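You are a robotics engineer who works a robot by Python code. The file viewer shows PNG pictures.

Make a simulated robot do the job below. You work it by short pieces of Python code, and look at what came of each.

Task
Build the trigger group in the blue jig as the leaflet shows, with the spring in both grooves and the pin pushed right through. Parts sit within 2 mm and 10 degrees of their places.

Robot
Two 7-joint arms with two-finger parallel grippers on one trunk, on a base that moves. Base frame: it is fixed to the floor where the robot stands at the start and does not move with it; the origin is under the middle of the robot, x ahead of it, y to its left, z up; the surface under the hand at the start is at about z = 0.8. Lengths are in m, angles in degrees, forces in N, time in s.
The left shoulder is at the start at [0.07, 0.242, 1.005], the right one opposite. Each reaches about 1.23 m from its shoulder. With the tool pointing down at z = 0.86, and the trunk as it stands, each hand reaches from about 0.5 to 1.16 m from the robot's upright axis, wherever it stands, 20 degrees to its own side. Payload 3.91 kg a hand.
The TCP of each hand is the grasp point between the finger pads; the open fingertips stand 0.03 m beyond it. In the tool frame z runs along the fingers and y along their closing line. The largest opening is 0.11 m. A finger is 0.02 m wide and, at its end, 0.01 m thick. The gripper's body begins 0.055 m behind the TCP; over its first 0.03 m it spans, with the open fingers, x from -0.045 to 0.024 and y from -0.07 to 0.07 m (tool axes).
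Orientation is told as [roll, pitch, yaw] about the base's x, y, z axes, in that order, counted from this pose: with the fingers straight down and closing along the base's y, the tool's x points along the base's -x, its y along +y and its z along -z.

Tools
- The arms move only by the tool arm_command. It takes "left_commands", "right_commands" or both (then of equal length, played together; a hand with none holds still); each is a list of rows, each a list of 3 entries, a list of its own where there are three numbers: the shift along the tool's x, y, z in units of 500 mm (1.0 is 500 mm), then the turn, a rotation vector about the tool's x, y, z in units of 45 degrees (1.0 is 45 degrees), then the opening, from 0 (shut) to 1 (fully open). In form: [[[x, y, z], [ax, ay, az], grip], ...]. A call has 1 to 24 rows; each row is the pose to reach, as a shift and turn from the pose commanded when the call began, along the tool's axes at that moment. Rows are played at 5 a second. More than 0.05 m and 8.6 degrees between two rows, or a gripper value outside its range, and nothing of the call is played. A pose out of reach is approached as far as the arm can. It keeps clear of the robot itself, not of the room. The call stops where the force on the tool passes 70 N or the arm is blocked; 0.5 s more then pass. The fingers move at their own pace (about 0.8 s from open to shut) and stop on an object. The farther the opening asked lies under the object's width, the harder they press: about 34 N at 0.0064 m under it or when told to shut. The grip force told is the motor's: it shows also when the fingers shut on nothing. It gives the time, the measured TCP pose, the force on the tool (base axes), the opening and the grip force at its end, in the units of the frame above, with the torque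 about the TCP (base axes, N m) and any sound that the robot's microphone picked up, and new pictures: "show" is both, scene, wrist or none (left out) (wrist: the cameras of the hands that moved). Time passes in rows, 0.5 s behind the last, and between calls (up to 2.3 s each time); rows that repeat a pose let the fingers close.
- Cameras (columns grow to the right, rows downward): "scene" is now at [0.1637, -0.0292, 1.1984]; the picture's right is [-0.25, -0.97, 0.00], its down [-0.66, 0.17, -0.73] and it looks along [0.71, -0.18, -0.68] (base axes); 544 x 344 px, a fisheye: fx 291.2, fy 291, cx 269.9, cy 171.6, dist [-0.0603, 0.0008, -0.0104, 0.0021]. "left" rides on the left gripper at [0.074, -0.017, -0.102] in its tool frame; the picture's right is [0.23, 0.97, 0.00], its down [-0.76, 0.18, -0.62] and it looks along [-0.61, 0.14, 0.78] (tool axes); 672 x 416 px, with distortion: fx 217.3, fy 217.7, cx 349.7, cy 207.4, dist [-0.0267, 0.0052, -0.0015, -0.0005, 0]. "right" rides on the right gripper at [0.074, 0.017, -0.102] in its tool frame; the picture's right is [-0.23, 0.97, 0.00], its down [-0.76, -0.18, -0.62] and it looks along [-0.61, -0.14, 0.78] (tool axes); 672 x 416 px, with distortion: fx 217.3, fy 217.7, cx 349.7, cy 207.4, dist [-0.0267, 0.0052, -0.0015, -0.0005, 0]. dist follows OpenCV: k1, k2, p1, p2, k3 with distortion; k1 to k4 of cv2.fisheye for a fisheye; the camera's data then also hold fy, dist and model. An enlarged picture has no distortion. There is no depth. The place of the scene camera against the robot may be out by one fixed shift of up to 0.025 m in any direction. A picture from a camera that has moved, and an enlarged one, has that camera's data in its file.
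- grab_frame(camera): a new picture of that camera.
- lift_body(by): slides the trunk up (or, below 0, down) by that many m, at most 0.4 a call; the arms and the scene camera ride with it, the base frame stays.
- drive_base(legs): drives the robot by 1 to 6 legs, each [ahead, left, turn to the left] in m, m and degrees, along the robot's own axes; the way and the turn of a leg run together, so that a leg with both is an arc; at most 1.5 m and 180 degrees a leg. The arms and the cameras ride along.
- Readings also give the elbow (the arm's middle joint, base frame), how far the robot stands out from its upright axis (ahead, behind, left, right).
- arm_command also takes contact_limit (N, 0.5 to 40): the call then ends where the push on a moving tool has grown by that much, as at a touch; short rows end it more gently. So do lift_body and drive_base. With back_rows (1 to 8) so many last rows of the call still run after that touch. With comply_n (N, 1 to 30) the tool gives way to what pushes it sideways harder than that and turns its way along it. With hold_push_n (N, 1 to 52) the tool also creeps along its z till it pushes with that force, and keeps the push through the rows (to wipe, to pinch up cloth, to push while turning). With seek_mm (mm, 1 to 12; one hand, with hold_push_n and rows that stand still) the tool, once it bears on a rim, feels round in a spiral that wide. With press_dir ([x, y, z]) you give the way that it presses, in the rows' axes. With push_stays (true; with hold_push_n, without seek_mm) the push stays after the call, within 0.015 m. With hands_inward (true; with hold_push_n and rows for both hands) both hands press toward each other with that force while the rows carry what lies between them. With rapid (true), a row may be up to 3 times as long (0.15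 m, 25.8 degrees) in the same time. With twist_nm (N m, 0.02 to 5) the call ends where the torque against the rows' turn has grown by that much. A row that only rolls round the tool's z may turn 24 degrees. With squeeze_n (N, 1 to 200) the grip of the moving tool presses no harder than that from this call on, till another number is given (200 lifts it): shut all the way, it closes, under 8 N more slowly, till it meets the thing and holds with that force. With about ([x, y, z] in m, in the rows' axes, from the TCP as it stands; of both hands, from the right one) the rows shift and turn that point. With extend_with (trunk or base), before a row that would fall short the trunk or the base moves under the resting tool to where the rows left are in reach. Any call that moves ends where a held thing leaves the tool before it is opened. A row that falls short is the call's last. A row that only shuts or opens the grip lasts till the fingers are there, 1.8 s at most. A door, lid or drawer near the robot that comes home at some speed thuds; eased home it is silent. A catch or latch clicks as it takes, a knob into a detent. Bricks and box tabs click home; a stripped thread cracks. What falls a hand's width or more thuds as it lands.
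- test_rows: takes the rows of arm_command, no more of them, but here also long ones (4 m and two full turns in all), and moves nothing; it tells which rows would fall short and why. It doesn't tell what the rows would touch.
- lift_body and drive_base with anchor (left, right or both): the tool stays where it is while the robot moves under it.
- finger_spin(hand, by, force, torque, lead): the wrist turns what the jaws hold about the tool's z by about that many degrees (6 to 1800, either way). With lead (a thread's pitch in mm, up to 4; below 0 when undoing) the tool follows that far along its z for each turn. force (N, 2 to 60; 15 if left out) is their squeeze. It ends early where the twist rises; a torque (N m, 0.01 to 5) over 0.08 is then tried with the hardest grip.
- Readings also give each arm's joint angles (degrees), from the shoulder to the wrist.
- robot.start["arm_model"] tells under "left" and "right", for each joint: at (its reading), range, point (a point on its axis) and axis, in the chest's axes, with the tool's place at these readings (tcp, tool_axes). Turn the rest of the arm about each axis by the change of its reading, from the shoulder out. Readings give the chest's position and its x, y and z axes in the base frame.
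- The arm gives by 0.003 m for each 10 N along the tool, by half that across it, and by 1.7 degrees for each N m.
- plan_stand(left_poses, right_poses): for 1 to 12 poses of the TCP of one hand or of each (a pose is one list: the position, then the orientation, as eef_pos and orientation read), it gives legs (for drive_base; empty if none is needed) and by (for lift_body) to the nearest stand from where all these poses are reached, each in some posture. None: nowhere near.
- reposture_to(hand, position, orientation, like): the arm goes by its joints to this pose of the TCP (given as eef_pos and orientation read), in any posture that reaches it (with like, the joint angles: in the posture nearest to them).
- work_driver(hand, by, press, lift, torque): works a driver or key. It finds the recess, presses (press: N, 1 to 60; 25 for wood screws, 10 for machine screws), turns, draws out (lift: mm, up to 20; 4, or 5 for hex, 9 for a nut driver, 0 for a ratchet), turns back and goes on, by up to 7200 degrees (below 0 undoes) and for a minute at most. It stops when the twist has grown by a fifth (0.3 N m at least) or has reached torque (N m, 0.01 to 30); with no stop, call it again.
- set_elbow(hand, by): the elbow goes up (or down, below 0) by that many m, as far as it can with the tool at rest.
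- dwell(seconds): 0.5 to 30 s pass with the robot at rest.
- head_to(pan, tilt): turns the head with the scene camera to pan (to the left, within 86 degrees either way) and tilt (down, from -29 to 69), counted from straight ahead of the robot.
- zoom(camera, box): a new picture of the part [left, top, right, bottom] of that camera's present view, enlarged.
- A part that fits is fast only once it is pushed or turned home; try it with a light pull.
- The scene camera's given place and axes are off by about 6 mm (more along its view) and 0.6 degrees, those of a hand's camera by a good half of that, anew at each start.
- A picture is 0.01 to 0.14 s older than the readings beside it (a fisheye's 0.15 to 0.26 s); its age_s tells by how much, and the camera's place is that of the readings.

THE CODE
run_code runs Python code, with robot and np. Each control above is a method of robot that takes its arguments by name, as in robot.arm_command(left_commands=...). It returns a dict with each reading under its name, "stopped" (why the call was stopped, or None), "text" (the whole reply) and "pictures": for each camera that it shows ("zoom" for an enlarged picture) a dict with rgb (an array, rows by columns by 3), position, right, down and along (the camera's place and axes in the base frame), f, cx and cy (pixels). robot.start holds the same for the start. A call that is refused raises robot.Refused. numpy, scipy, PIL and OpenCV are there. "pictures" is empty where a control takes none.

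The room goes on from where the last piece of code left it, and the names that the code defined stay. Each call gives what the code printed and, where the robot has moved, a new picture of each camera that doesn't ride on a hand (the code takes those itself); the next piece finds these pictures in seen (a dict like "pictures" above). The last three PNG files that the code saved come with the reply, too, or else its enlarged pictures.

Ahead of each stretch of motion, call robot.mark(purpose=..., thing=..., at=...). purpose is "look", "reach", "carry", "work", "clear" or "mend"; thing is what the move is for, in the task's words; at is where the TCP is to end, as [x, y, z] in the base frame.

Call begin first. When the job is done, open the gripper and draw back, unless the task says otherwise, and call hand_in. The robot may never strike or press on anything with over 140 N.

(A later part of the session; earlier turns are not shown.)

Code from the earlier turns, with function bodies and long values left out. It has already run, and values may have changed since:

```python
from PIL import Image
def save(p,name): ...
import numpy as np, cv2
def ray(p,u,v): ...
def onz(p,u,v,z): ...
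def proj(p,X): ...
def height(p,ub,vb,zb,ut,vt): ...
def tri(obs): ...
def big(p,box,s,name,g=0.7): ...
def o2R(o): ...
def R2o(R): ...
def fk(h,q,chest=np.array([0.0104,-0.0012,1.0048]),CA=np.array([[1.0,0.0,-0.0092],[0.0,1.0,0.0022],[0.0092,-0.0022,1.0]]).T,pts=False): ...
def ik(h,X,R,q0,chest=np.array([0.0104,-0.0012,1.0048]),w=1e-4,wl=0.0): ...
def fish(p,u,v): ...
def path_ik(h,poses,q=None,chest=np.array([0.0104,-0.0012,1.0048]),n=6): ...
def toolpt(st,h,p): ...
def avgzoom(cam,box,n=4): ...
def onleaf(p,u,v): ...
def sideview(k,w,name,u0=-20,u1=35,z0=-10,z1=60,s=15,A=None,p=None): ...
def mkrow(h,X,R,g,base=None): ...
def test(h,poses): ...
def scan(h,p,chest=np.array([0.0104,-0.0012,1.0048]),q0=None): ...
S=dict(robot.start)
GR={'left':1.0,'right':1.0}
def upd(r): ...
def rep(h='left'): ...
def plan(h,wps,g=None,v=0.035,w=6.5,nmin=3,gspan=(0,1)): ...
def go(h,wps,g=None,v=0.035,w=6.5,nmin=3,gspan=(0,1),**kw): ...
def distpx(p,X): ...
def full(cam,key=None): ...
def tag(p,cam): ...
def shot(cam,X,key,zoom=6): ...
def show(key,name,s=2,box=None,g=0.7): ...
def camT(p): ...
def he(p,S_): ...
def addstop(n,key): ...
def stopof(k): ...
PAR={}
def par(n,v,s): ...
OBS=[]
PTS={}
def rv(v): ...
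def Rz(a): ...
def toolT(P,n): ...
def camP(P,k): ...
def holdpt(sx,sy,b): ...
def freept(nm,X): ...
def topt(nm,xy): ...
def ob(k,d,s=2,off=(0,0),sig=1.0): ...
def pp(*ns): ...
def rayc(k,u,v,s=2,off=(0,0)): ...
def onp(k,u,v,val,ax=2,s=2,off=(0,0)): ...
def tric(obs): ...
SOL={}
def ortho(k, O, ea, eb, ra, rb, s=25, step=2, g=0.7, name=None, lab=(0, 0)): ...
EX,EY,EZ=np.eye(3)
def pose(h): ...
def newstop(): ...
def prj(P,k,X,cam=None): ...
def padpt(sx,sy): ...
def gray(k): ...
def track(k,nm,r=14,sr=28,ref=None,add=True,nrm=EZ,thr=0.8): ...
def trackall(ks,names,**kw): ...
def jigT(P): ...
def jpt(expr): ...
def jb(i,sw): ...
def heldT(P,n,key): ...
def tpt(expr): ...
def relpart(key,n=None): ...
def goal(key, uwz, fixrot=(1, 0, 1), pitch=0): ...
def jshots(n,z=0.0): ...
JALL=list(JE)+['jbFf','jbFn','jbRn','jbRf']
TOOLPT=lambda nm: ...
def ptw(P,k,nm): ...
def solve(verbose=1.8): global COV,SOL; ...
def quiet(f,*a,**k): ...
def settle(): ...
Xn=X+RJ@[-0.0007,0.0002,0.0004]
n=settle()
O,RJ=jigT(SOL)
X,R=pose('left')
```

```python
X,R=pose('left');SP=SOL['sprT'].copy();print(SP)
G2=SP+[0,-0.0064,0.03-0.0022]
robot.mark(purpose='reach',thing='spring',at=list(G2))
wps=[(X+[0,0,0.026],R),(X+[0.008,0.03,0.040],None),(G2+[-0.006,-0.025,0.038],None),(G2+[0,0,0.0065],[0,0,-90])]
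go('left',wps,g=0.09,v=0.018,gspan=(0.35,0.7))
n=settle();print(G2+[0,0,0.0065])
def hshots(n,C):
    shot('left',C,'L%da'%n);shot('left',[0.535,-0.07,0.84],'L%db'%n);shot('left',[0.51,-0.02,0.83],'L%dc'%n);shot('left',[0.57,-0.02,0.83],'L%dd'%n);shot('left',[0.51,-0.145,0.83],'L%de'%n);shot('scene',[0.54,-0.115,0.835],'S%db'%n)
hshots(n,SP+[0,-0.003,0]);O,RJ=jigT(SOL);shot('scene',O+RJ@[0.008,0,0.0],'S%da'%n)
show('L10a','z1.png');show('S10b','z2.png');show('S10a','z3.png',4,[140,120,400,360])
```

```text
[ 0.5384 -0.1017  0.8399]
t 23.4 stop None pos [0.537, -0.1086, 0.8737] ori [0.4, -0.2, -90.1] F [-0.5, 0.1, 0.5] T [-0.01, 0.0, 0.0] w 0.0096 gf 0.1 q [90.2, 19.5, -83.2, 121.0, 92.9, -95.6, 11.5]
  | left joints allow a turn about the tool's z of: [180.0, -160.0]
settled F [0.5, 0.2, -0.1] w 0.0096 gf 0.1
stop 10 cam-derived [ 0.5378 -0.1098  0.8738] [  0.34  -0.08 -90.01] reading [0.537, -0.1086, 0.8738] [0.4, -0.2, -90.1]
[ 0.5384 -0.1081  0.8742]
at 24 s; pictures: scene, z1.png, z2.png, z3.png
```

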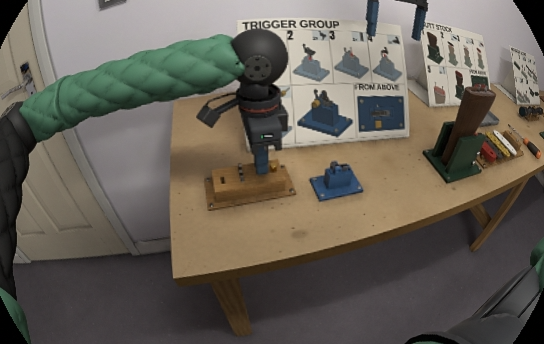

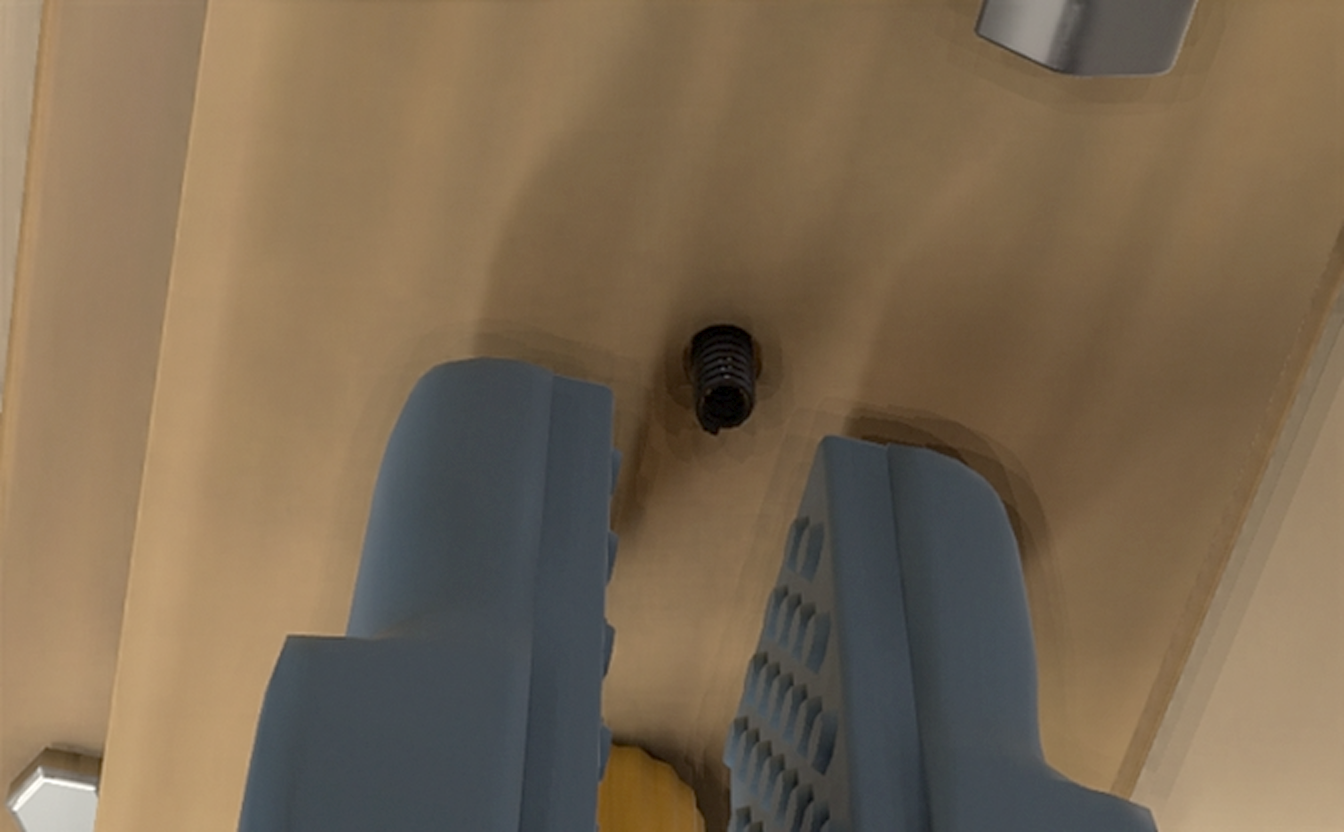

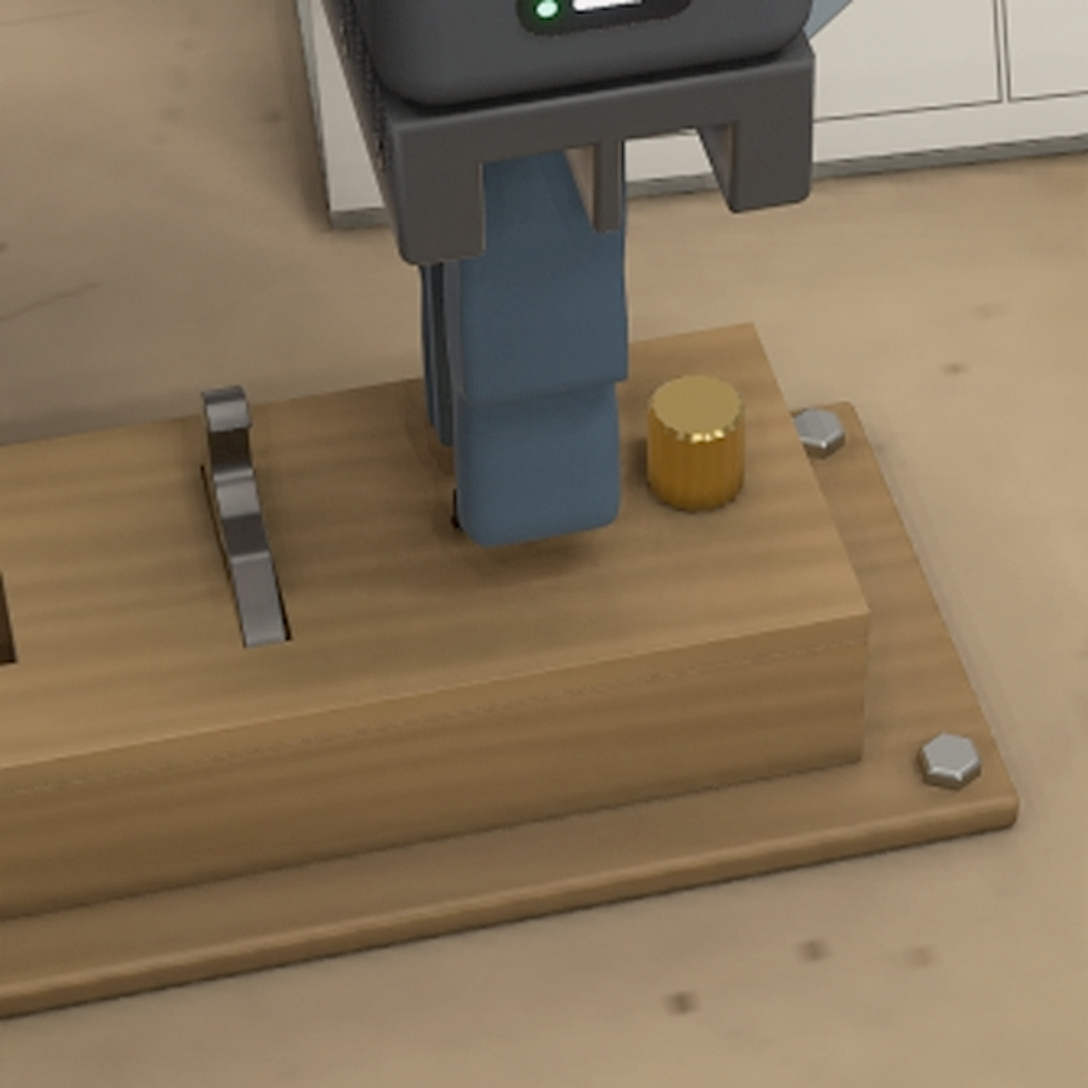

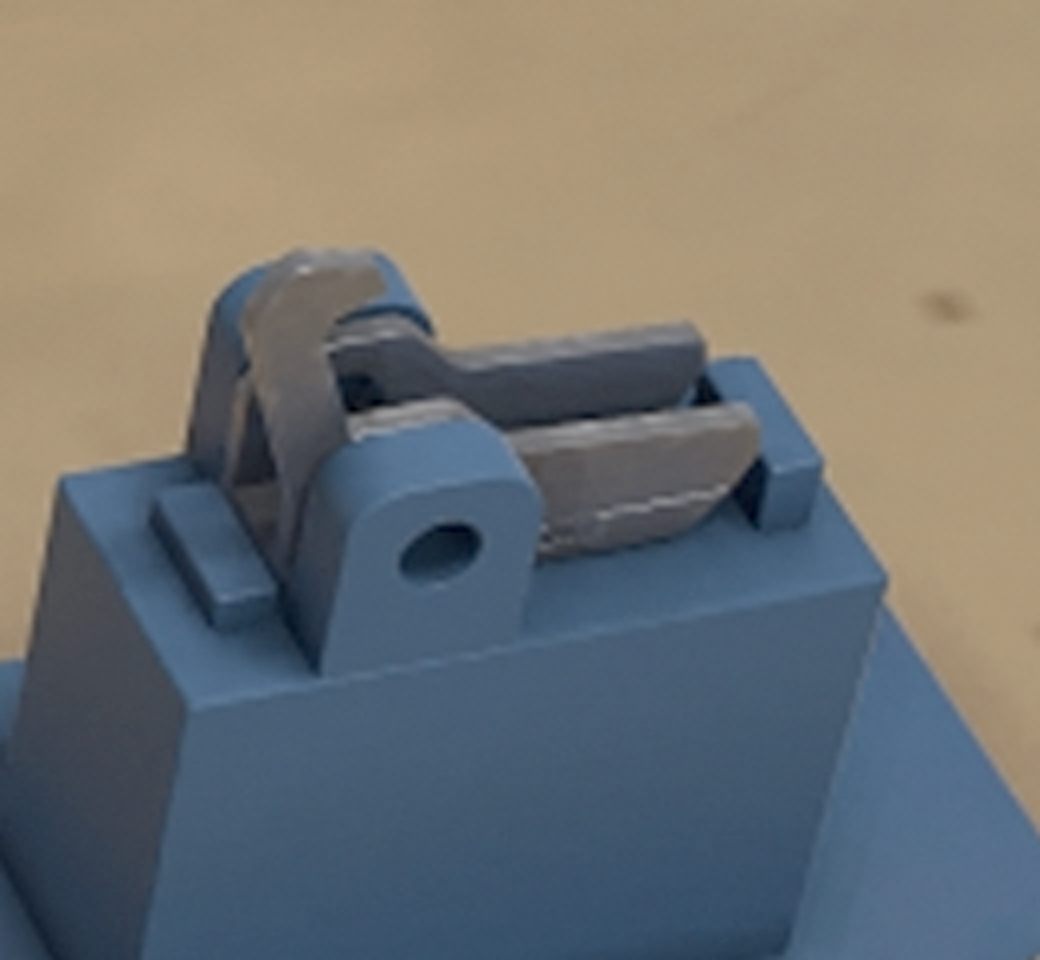

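```python
show('L10b','z1.png');show('L10c','z2.png');show('L10d','z3.png')
```

```text
at 24 s; pictures: z1.png, z2.png, z3.png
```

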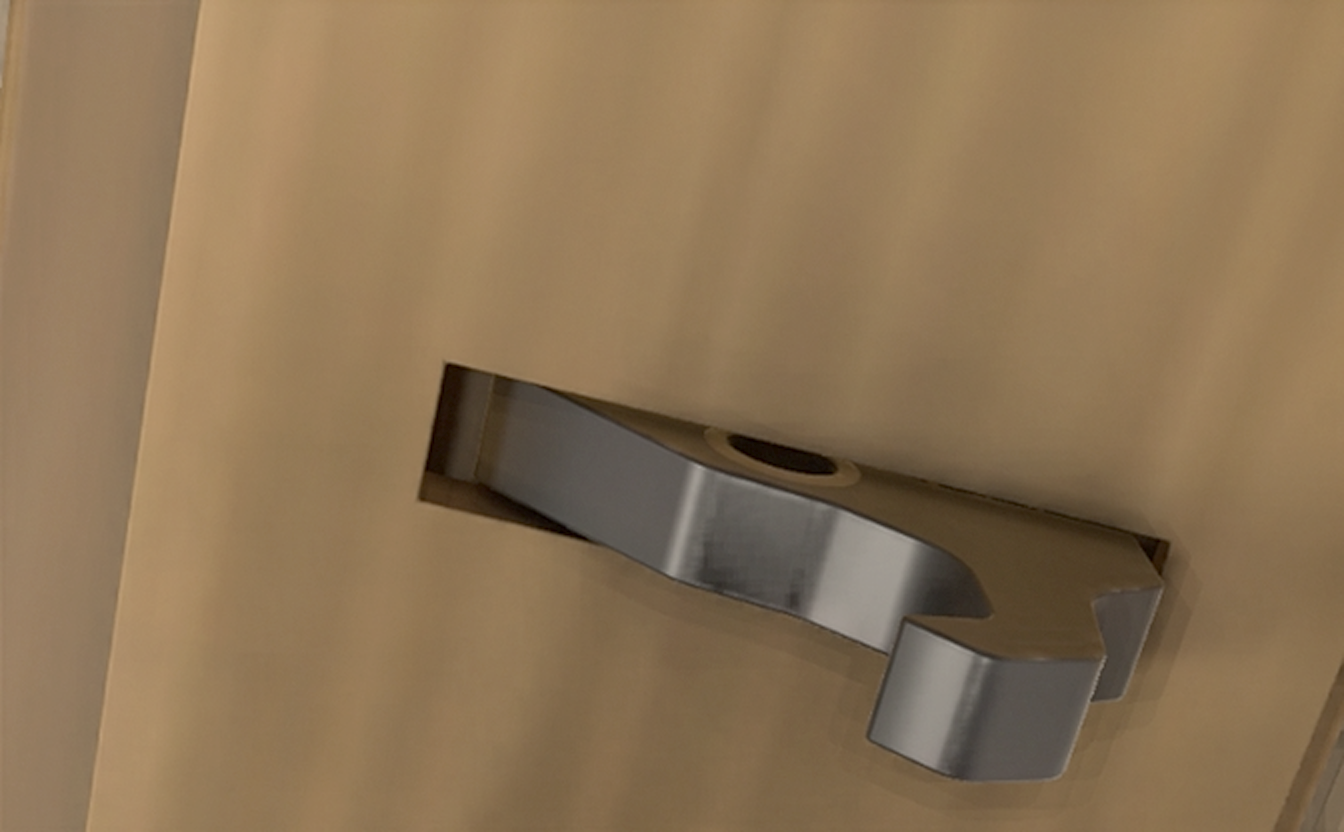

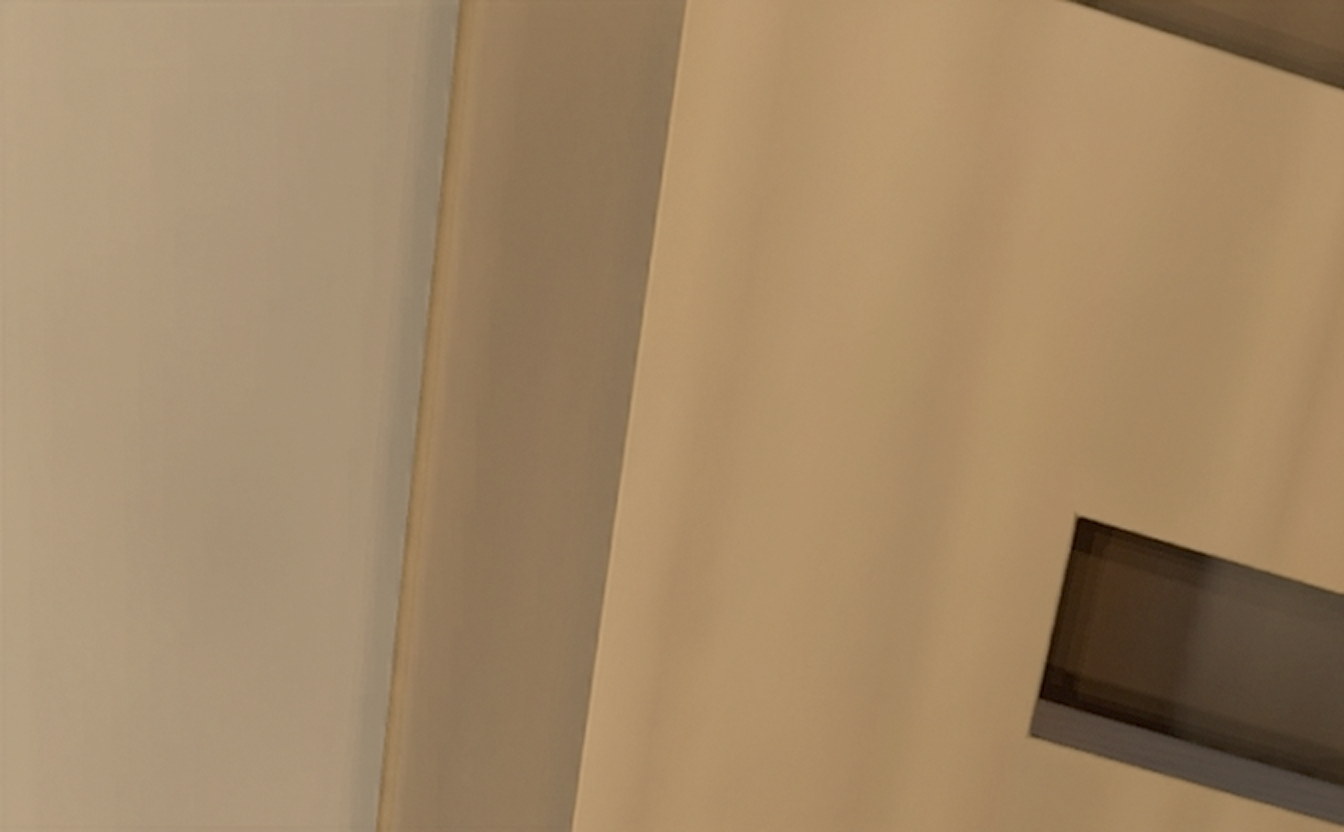

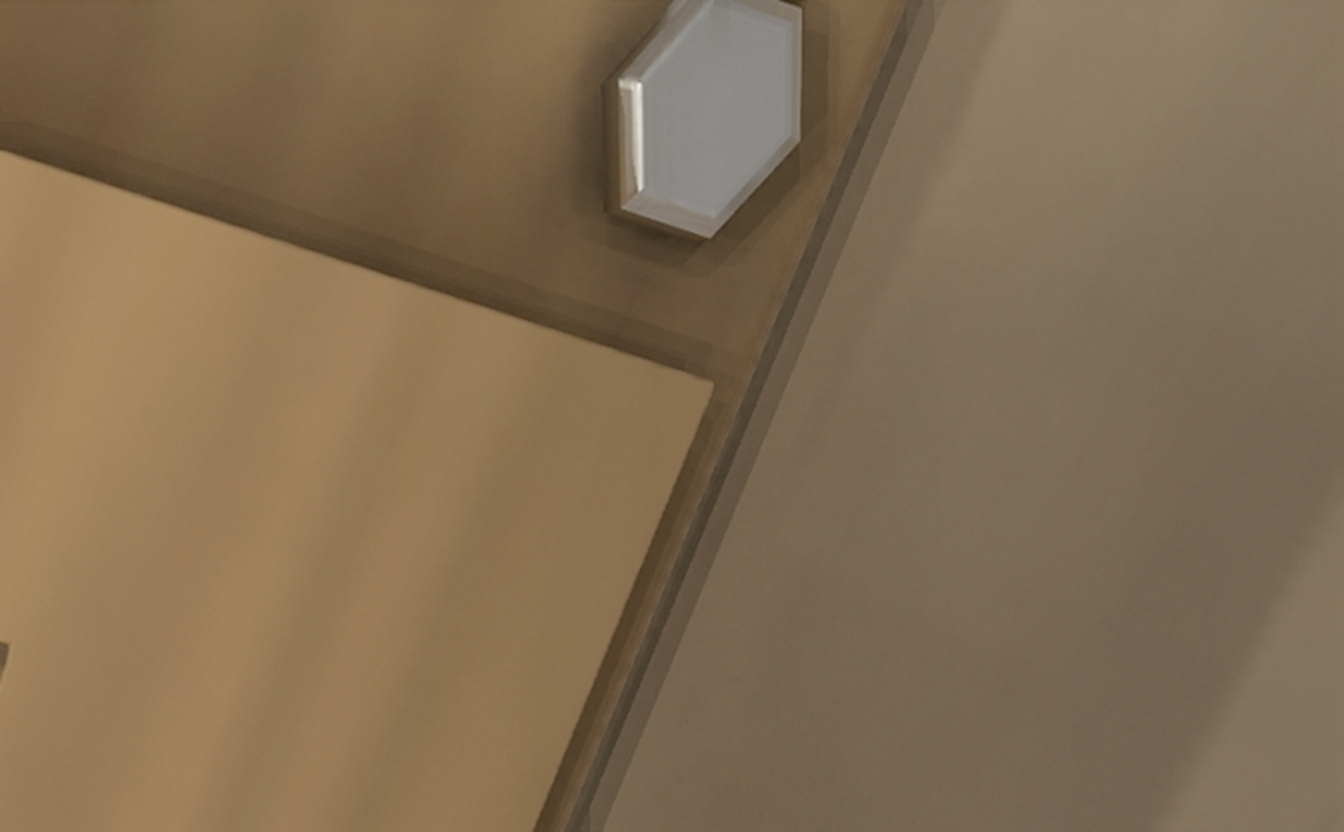

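```python
topt('slotRP',[0.556,-0.069])
ob('L10a',{'pFm':(613,388),'pFp':(824,434),'sprT':(725,405)})
ob('L10b',{'slotP':(444,361),'slotM':(419,500),'slotRP':(1170,541)})
ob('L10d',{'hFL':(714,381)})
ob('L3a',{'slotRP':(37,606)});ob('L2a',{'slotRP':(62,594)});ob('L4a',{'slotRP':(54,582)})
HALL=['hFL','hFR','hNL','hNR','hNLb','hNRb','bFL','bNL','bNR','slotP','slotM','slotRP','knobT']
quiet(trackall,['S10b'],HALL,thr=0.95,sr=10);quiet(trackall,['S10a'],['jFf','jFn','jRn','jFfb','jFnb','jRnb','jHn','jEnF','jbFf','jbFn','jbRn'],thr=0.95,sr=10)
print([(o[0],o[1]) for o in OBS if stopof(o[0])==10])
solve(2.0);pp('t10','sprT','het','her')
X,R=pose('left');print('spring top in tool frame',R.T@(SOL['sprT']-X)*1000,R2o(R))
show('L10e','z1.png');show('S10b','z2.png',8,[190,190,320,290]);show('L10a','z3.png',8,[290,140,440,240],g=0.5)
print('pFp pred',(prj(SOL,'S10b',PTS['pFp'](SOL,10))-[190,190]+0.5)*8)
```

```text
Traceback (most recent call last):
  File "code36", line 49, in quiet
    with contextlib.redirect_stdout(io.StringIO()): return f(*a,**k)
                                                           ~^^^^^^^^
  File "code26", line 37, in trackall
    t=track(k,nm,**kw)
  File "code26", line 11, in track
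    n=stopof(k);X=PTS[nm](SOL,n);uv=prj(SOL,k,X);Hh,W=Z[k]['rgb'].shape[:2]
                  ~~~~~~~^^^^^^^
  File "code18", line 43, in <lambda>
    par(nm,xy,1.0);PTS[nm]=lambda P,n:np.r_[P[nm],P['hold'][2]]
                                            ~^^^^
KeyError: 'slotRP'
at 24 s; pictures: none, as the robot has not moved
```

```python
def sync():
    for k in PAR:
        if k not in SOL: SOL[k]=PAR[k][0].copy()
sync()
OBS[:]=[o for o in OBS if o[0]!='S10b']
quiet(trackall,['S10b'],HALL,thr=0.95,sr=10);quiet(trackall,['S10a'],['jFf','jFn','jRn','jFfb','jFnb','jRnb','jHn','jEnF','jbFf','jbFn','jbRn'],thr=0.95,sr=10)
print([(o[0],o[1]) for o in OBS if stopof(o[0])==10])
solve(2.0);pp('t10','sprT','het','her')
X,R=pose('left');print('spring top in tool frame',R.T@(SOL['sprT']-X)*1000,R2o(R))
show('L10e','z1.png');show('S10b','z2.png',8,[190,190,320,290]);show('L10a','z3.png',8,[290,140,440,240],g=0.5)
print('pFp pred',(prj(SOL,'S10b',PTS['pFp'](SOL,10))-[190,190]+0.5)*8)
```

```text
[('L10a', 'pFm'), ('L10a', 'pFp'), ('L10a', 'sprT'), ('L10b', 'slotP'), ('L10b', 'slotM'), ('L10b', 'slotRP'), ('L10d', 'hFL'), ('S10b', 'hFR'), ('S10b', 'hNR'), ('S10b', 'hNRb'), ('S10b', 'bNR'), ('S10a', 'jFf'), ('S10a', 'jFn'), ('S10a', 'jRn'), ('S10a', 'jFfb'), ('S10a', 'jFnb'), ('S10a', 'jRnb'), ('S10a', 'jHn'), ('S10a', 'jEnF'), ('S10a', 'jbFf'), ('S10a', 'jbFn'), ('S10a', 'jbRn')]
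rms 0.58 n 304
   L8a jFf [2.  1.6]
t10 [-0.32  0.09  0.08 -0.15  0.19 -0.06] +- [0.31 0.36 0.36 1.99 2.06 1.48]
sprT [ 538.42 -101.74  839.87] +- [0.33 0.31 0.63]
het [ 2.83 -1.29 -0.94] +- [0.31 0.22 0.47]
her [ 8.83 -3.54 -2.47] +- [1.18 1.55 1.21]
spring top in tool frame [ 7.98    0.7567 34.0041] [  0.3248  -0.0918 -90.0143]
pFp pred [259.8075 275.3961]
at 24 s; pictures: z1.png, z2.png, z3.png
```

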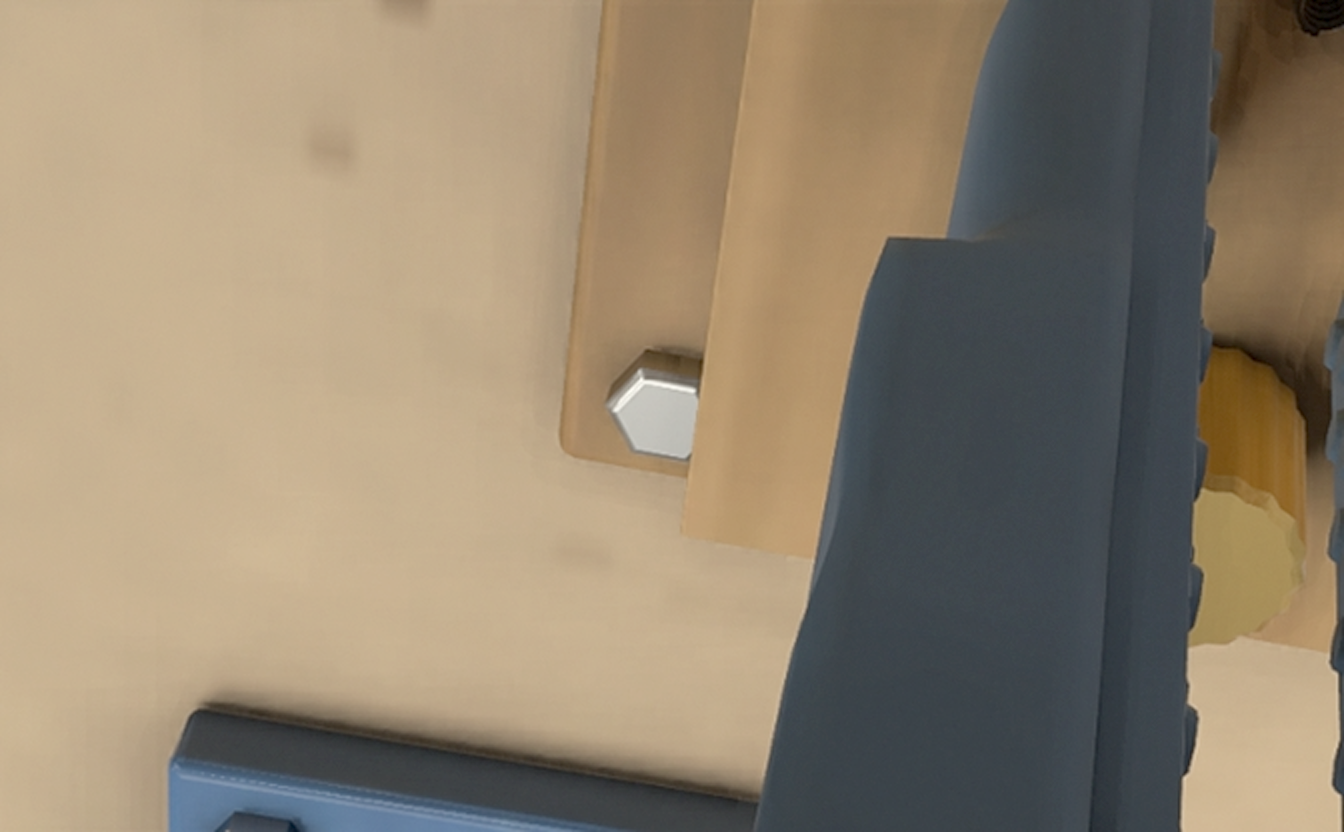

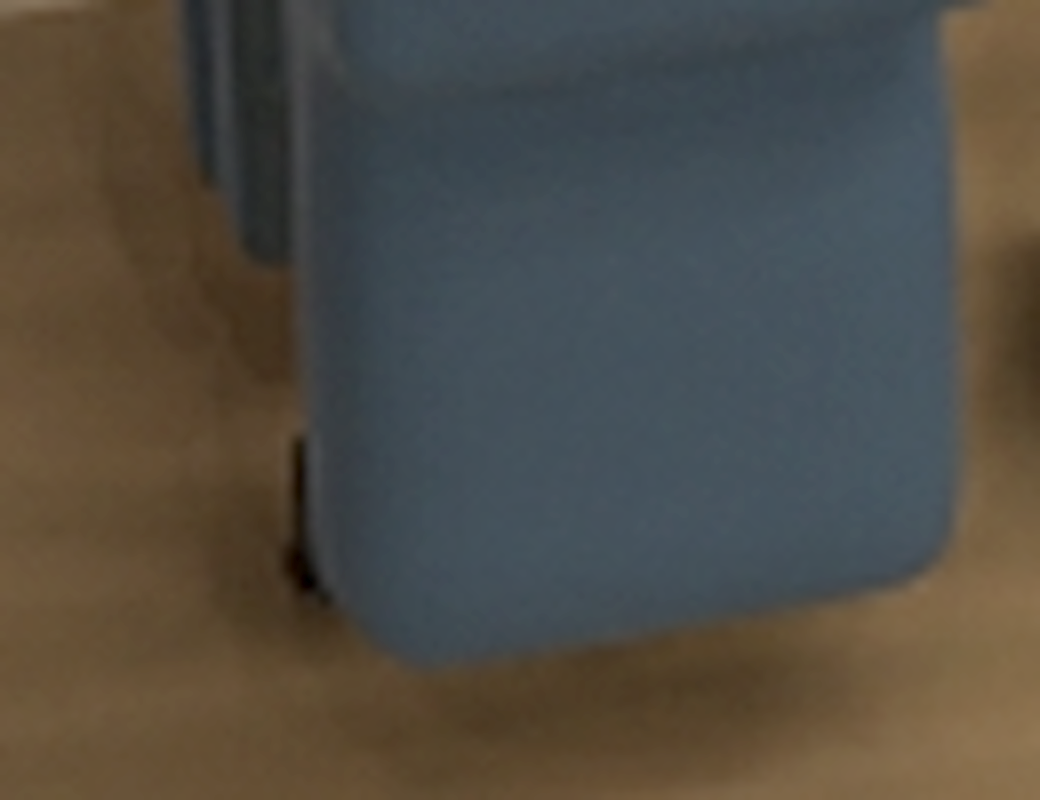

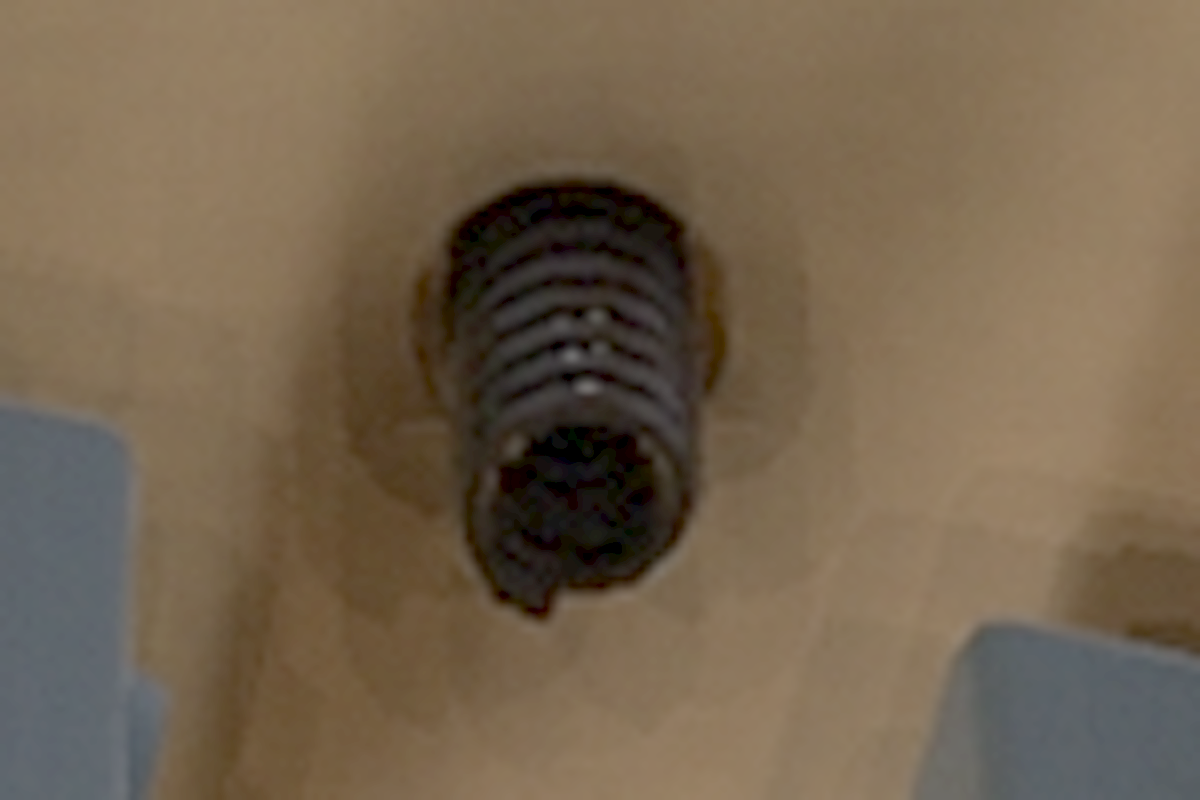

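```python
ob('L10e',{'hNR':(682,535)});ob('S10b',{'pFp':(248,270)},s=8,off=(190,190))
solve(2.2);X,R=pose('left');print('spring top in tool frame',R.T@(SOL['sprT']-X)*1000,R2o(R))
Rg=o2R([0,0,-90]);G2=SOL['sprT']-Rg@[0.0064,0,0.0280]
go('left',[(G2,Rg)],v=0.003)
n=settle();hshots(n,SOL['sprT']+[0,-0.003,0])
ks=['L%d%s'%(n,c) for c in 'abde']+['S%db'%n]
quiet(trackall,ks,HALL+['sprT'],thr=0.93,sr=20)
print([(o[0],o[1]) for o in OBS if stopof(o[0])==n])
solve(2.2);X,R=pose('left');print('spring top in tool frame',R.T@(SOL['sprT']-X)*1000,R2o(R))
show('L11a','z1.png',4,[200,100,500,340],g=0.55);show('S11b','z2.png',8,[190,200,320,300])
print('pFp pred',(prj(SOL,'S11b',PTS['pFp'](SOL,11))-[190,200]+0.5)*8)
```

```text
rms 0.58 n 306
spring top in tool frame [ 7.817   0.8122 34.2935] [  0.3178  -0.0969 -90.0385]
t 25.0 stop None pos [0.5376, -0.1075, 0.867] ori [-0.2, -0.1, -90.1] F [0.5, 0.1, -0.9] T [-0.04, 0.01, 0.01] w 0.0096 gf 0.0 q [89.7, 19.7, -83.5, 120.8, 92.8, -95.5, 11.2]
  | left joints allow a turn about the tool's z of: [180.0, -160.0]
settled F [0.5, 0.2, 0.6] w 0.0096 gf 0.0
stop 11 cam-derived [ 0.5384 -0.107   0.8682] [ -0.23   0.06 -89.99] reading [0.5376, -0.108, 0.8674] [-0.2, -0.1, -90.1]
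[('L11b', 'slotP'), ('L11b', 'slotM'), ('L11b', 'slotRP'), ('L11d', 'hFL'), ('S11b', 'hFR'), ('S11b', 'hNR'), ('S11b', 'hNRb'), ('S11b', 'bNR')]
rms 0.58 n 314
spring top in tool frame [ 6.1121 -0.1446 27.966 ] [ -0.2304   0.0315 -90.0255]
pFp pred [203.57   351.4753]
at 25 s; pictures: scene, z1.png, z2.png
```

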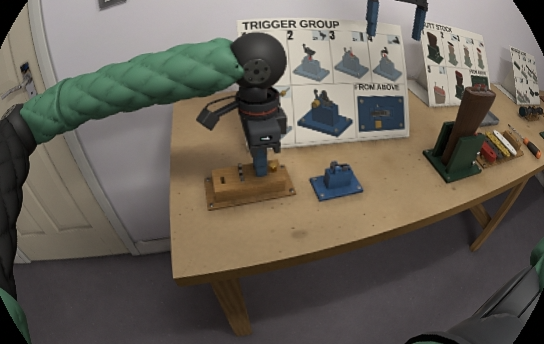

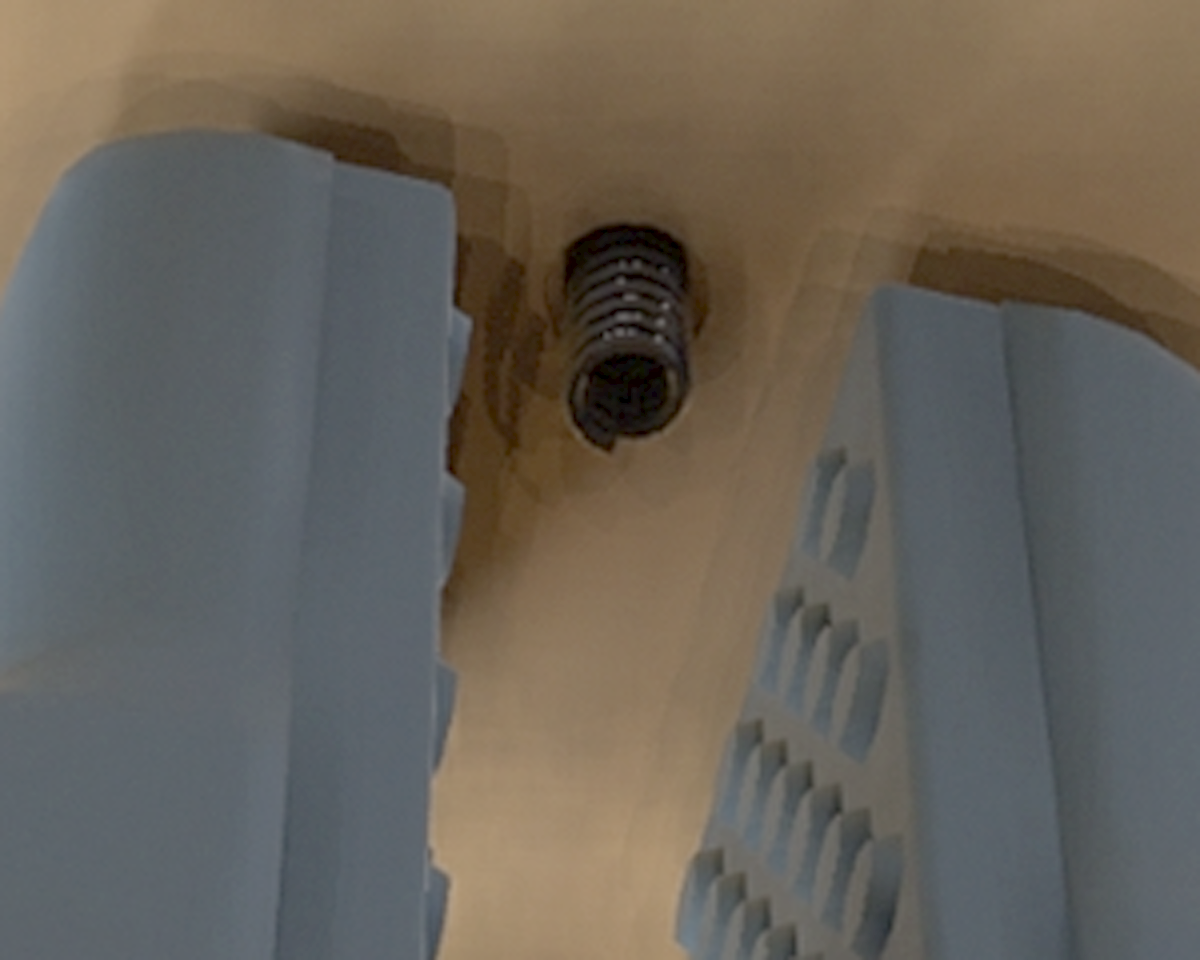

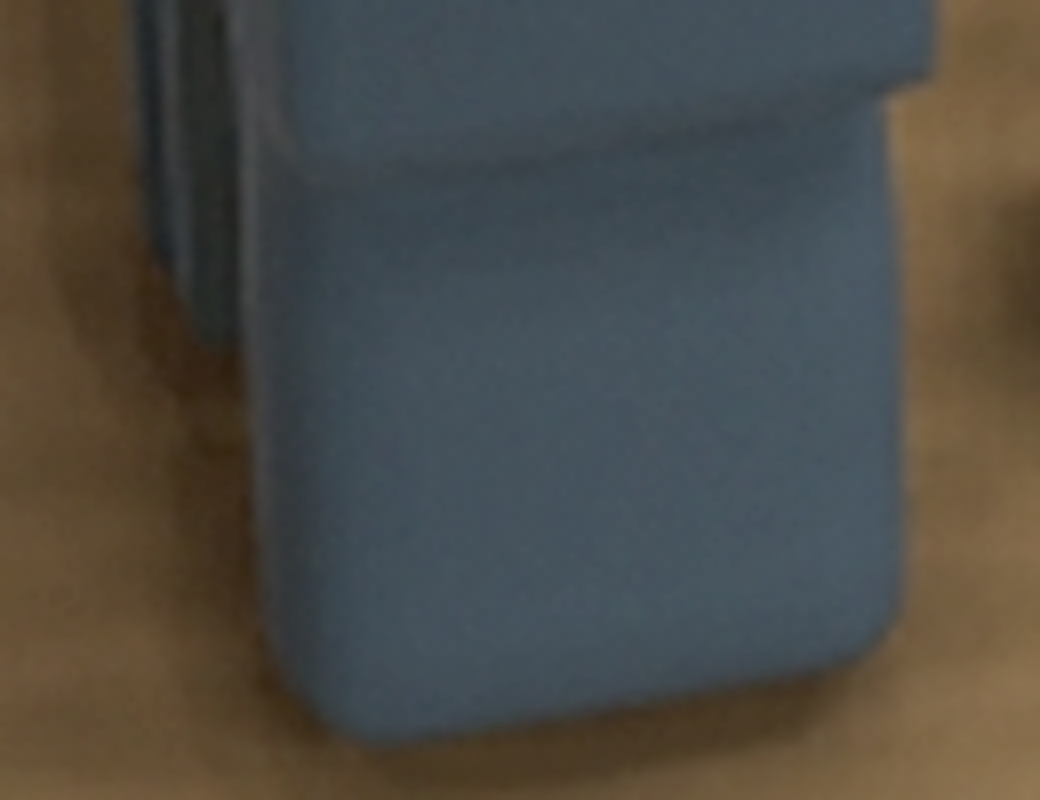

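```python
ob('L11a',{'sprT':(630,391),'pFm':(455,188),'pFp':(877,284)},s=4,off=(200,100));ob('S11b',{'pFp':(200,352)},s=8,off=(190,200))
solve(2.2);X,R=pose('left');print('spring top in tool frame',R.T@(SOL['sprT']-X)*1000,R2o(R))
upd(robot.arm_command(left_commands=[[[0,0,0],[0,0,0],0.0136]]));GR['left']=0.0136;rep()
n=settle();hshots(n,SOL['sprT']+[0,-0.003,0])
ks=['L%d%s'%(n,c) for c in 'bde']+['S%db'%n]
quiet(trackall,ks,HALL,thr=0.93,sr=20)
show('L12a','z1.png',4,[200,100,500,340],g=0.55)
```

```text
rms 0.57 n 318
spring top in tool frame [ 6.0956 -0.1175 28.0401] [ -0.2301   0.0276 -90.0325]
t 26.2 stop None pos [0.5384, -0.1079, 0.8674] ori [-0.3, 0.0, -90.1] F [-0.7, 0.6, -0.2] T [0.02, 0.01, -0.01] w 0.0018 gf 32.7 q [89.8, 19.6, -83.5, 120.7, 93.0, -95.6, 11.1]
  | left joints allow a turn about the tool's z of: [180.0, -160.0]
settled F [-0.2, -0.8, 2.2] w 0.0022 gf 15.9
stop 12 cam-derived [ 0.5394 -0.1069  0.8676] [ -0.61  -0.24 -90.06] reading [0.5384, -0.1072, 0.8681] [-0.5, -0.4, -90.1]
at 27 s; pictures: scene, z1.png
```

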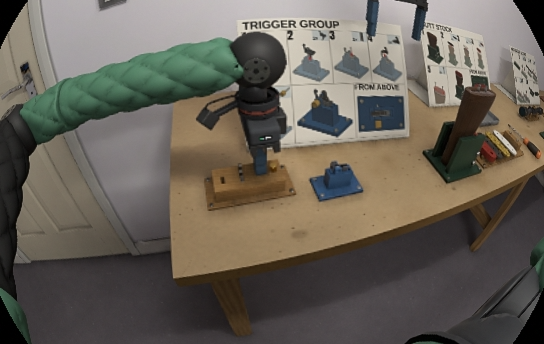

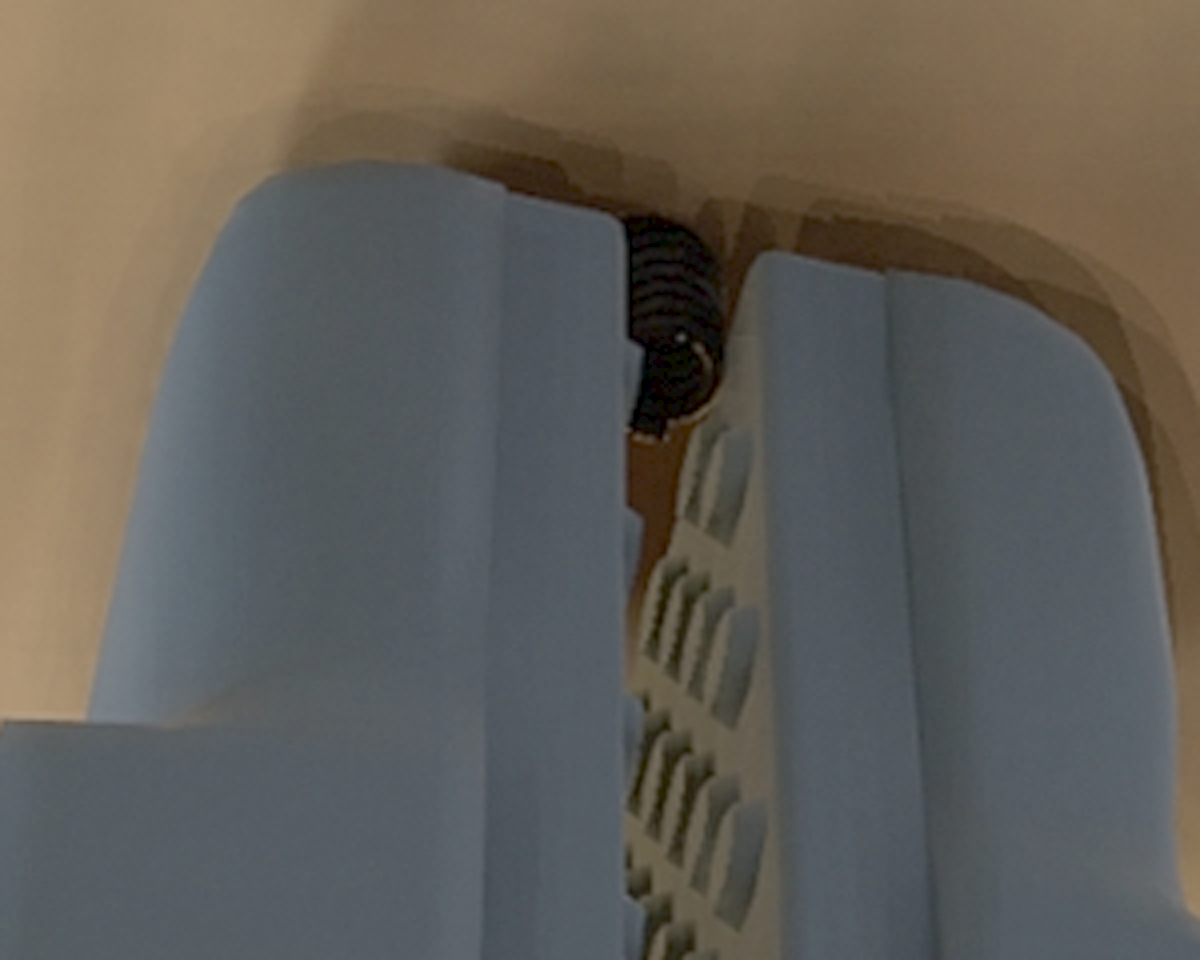

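```python
solve(2.2);X,R=pose('left');print('old spring top in tool frame',R.T@(SOL['sprT']-X)*1000,R2o(R))
O,RJ=jigT(SOL)
robot.mark(purpose='carry',thing='spring',at=list(O+RJ@[0.019,0.0003,0.0412]))
go('left',[(X+[0,0,0.012],R)],v=0.003)
n=settle();hshots(n,toolpt(S,'left',[0.004,0,0.034]))
ks=['L%d%s'%(n,c) for c in 'bde']+['S%db'%n]
quiet(trackall,ks,HALL,thr=0.93,sr=20)
show('L13a','z1.png',4,[200,80,500,320],g=0.55);show('S13b','z2.png',6,[170,160,340,300])
```

```text
rms 0.57 n 326
old spring top in tool frame [ 6.1024 -0.4547 28.176 ] [ -0.6152  -0.2516 -90.0527]
t 28.0 stop None pos [0.539, -0.1077, 0.8803] ori [-0.5, -0.4, -90.1] F [0.5, -0.2, -0.3] T [-0.01, 0.0, 0.0] w 0.0022 gf 15.7 q [90.2, 19.7, -82.6, 120.6, 94.0, -95.8, 11.0]
  | left joints allow a turn about the tool's z of: [180.0, -160.0]
settled F [0.7, -0.2, 0.1] w 0.0022 gf 15.8
stop 13 cam-derived [ 0.5392 -0.1077  0.878 ] [ -0.63  -0.2  -90.05] reading [0.539, -0.1078, 0.8801] [-0.5, -0.3, -90.2]
at 29 s; pictures: scene, z1.png, z2.png
```

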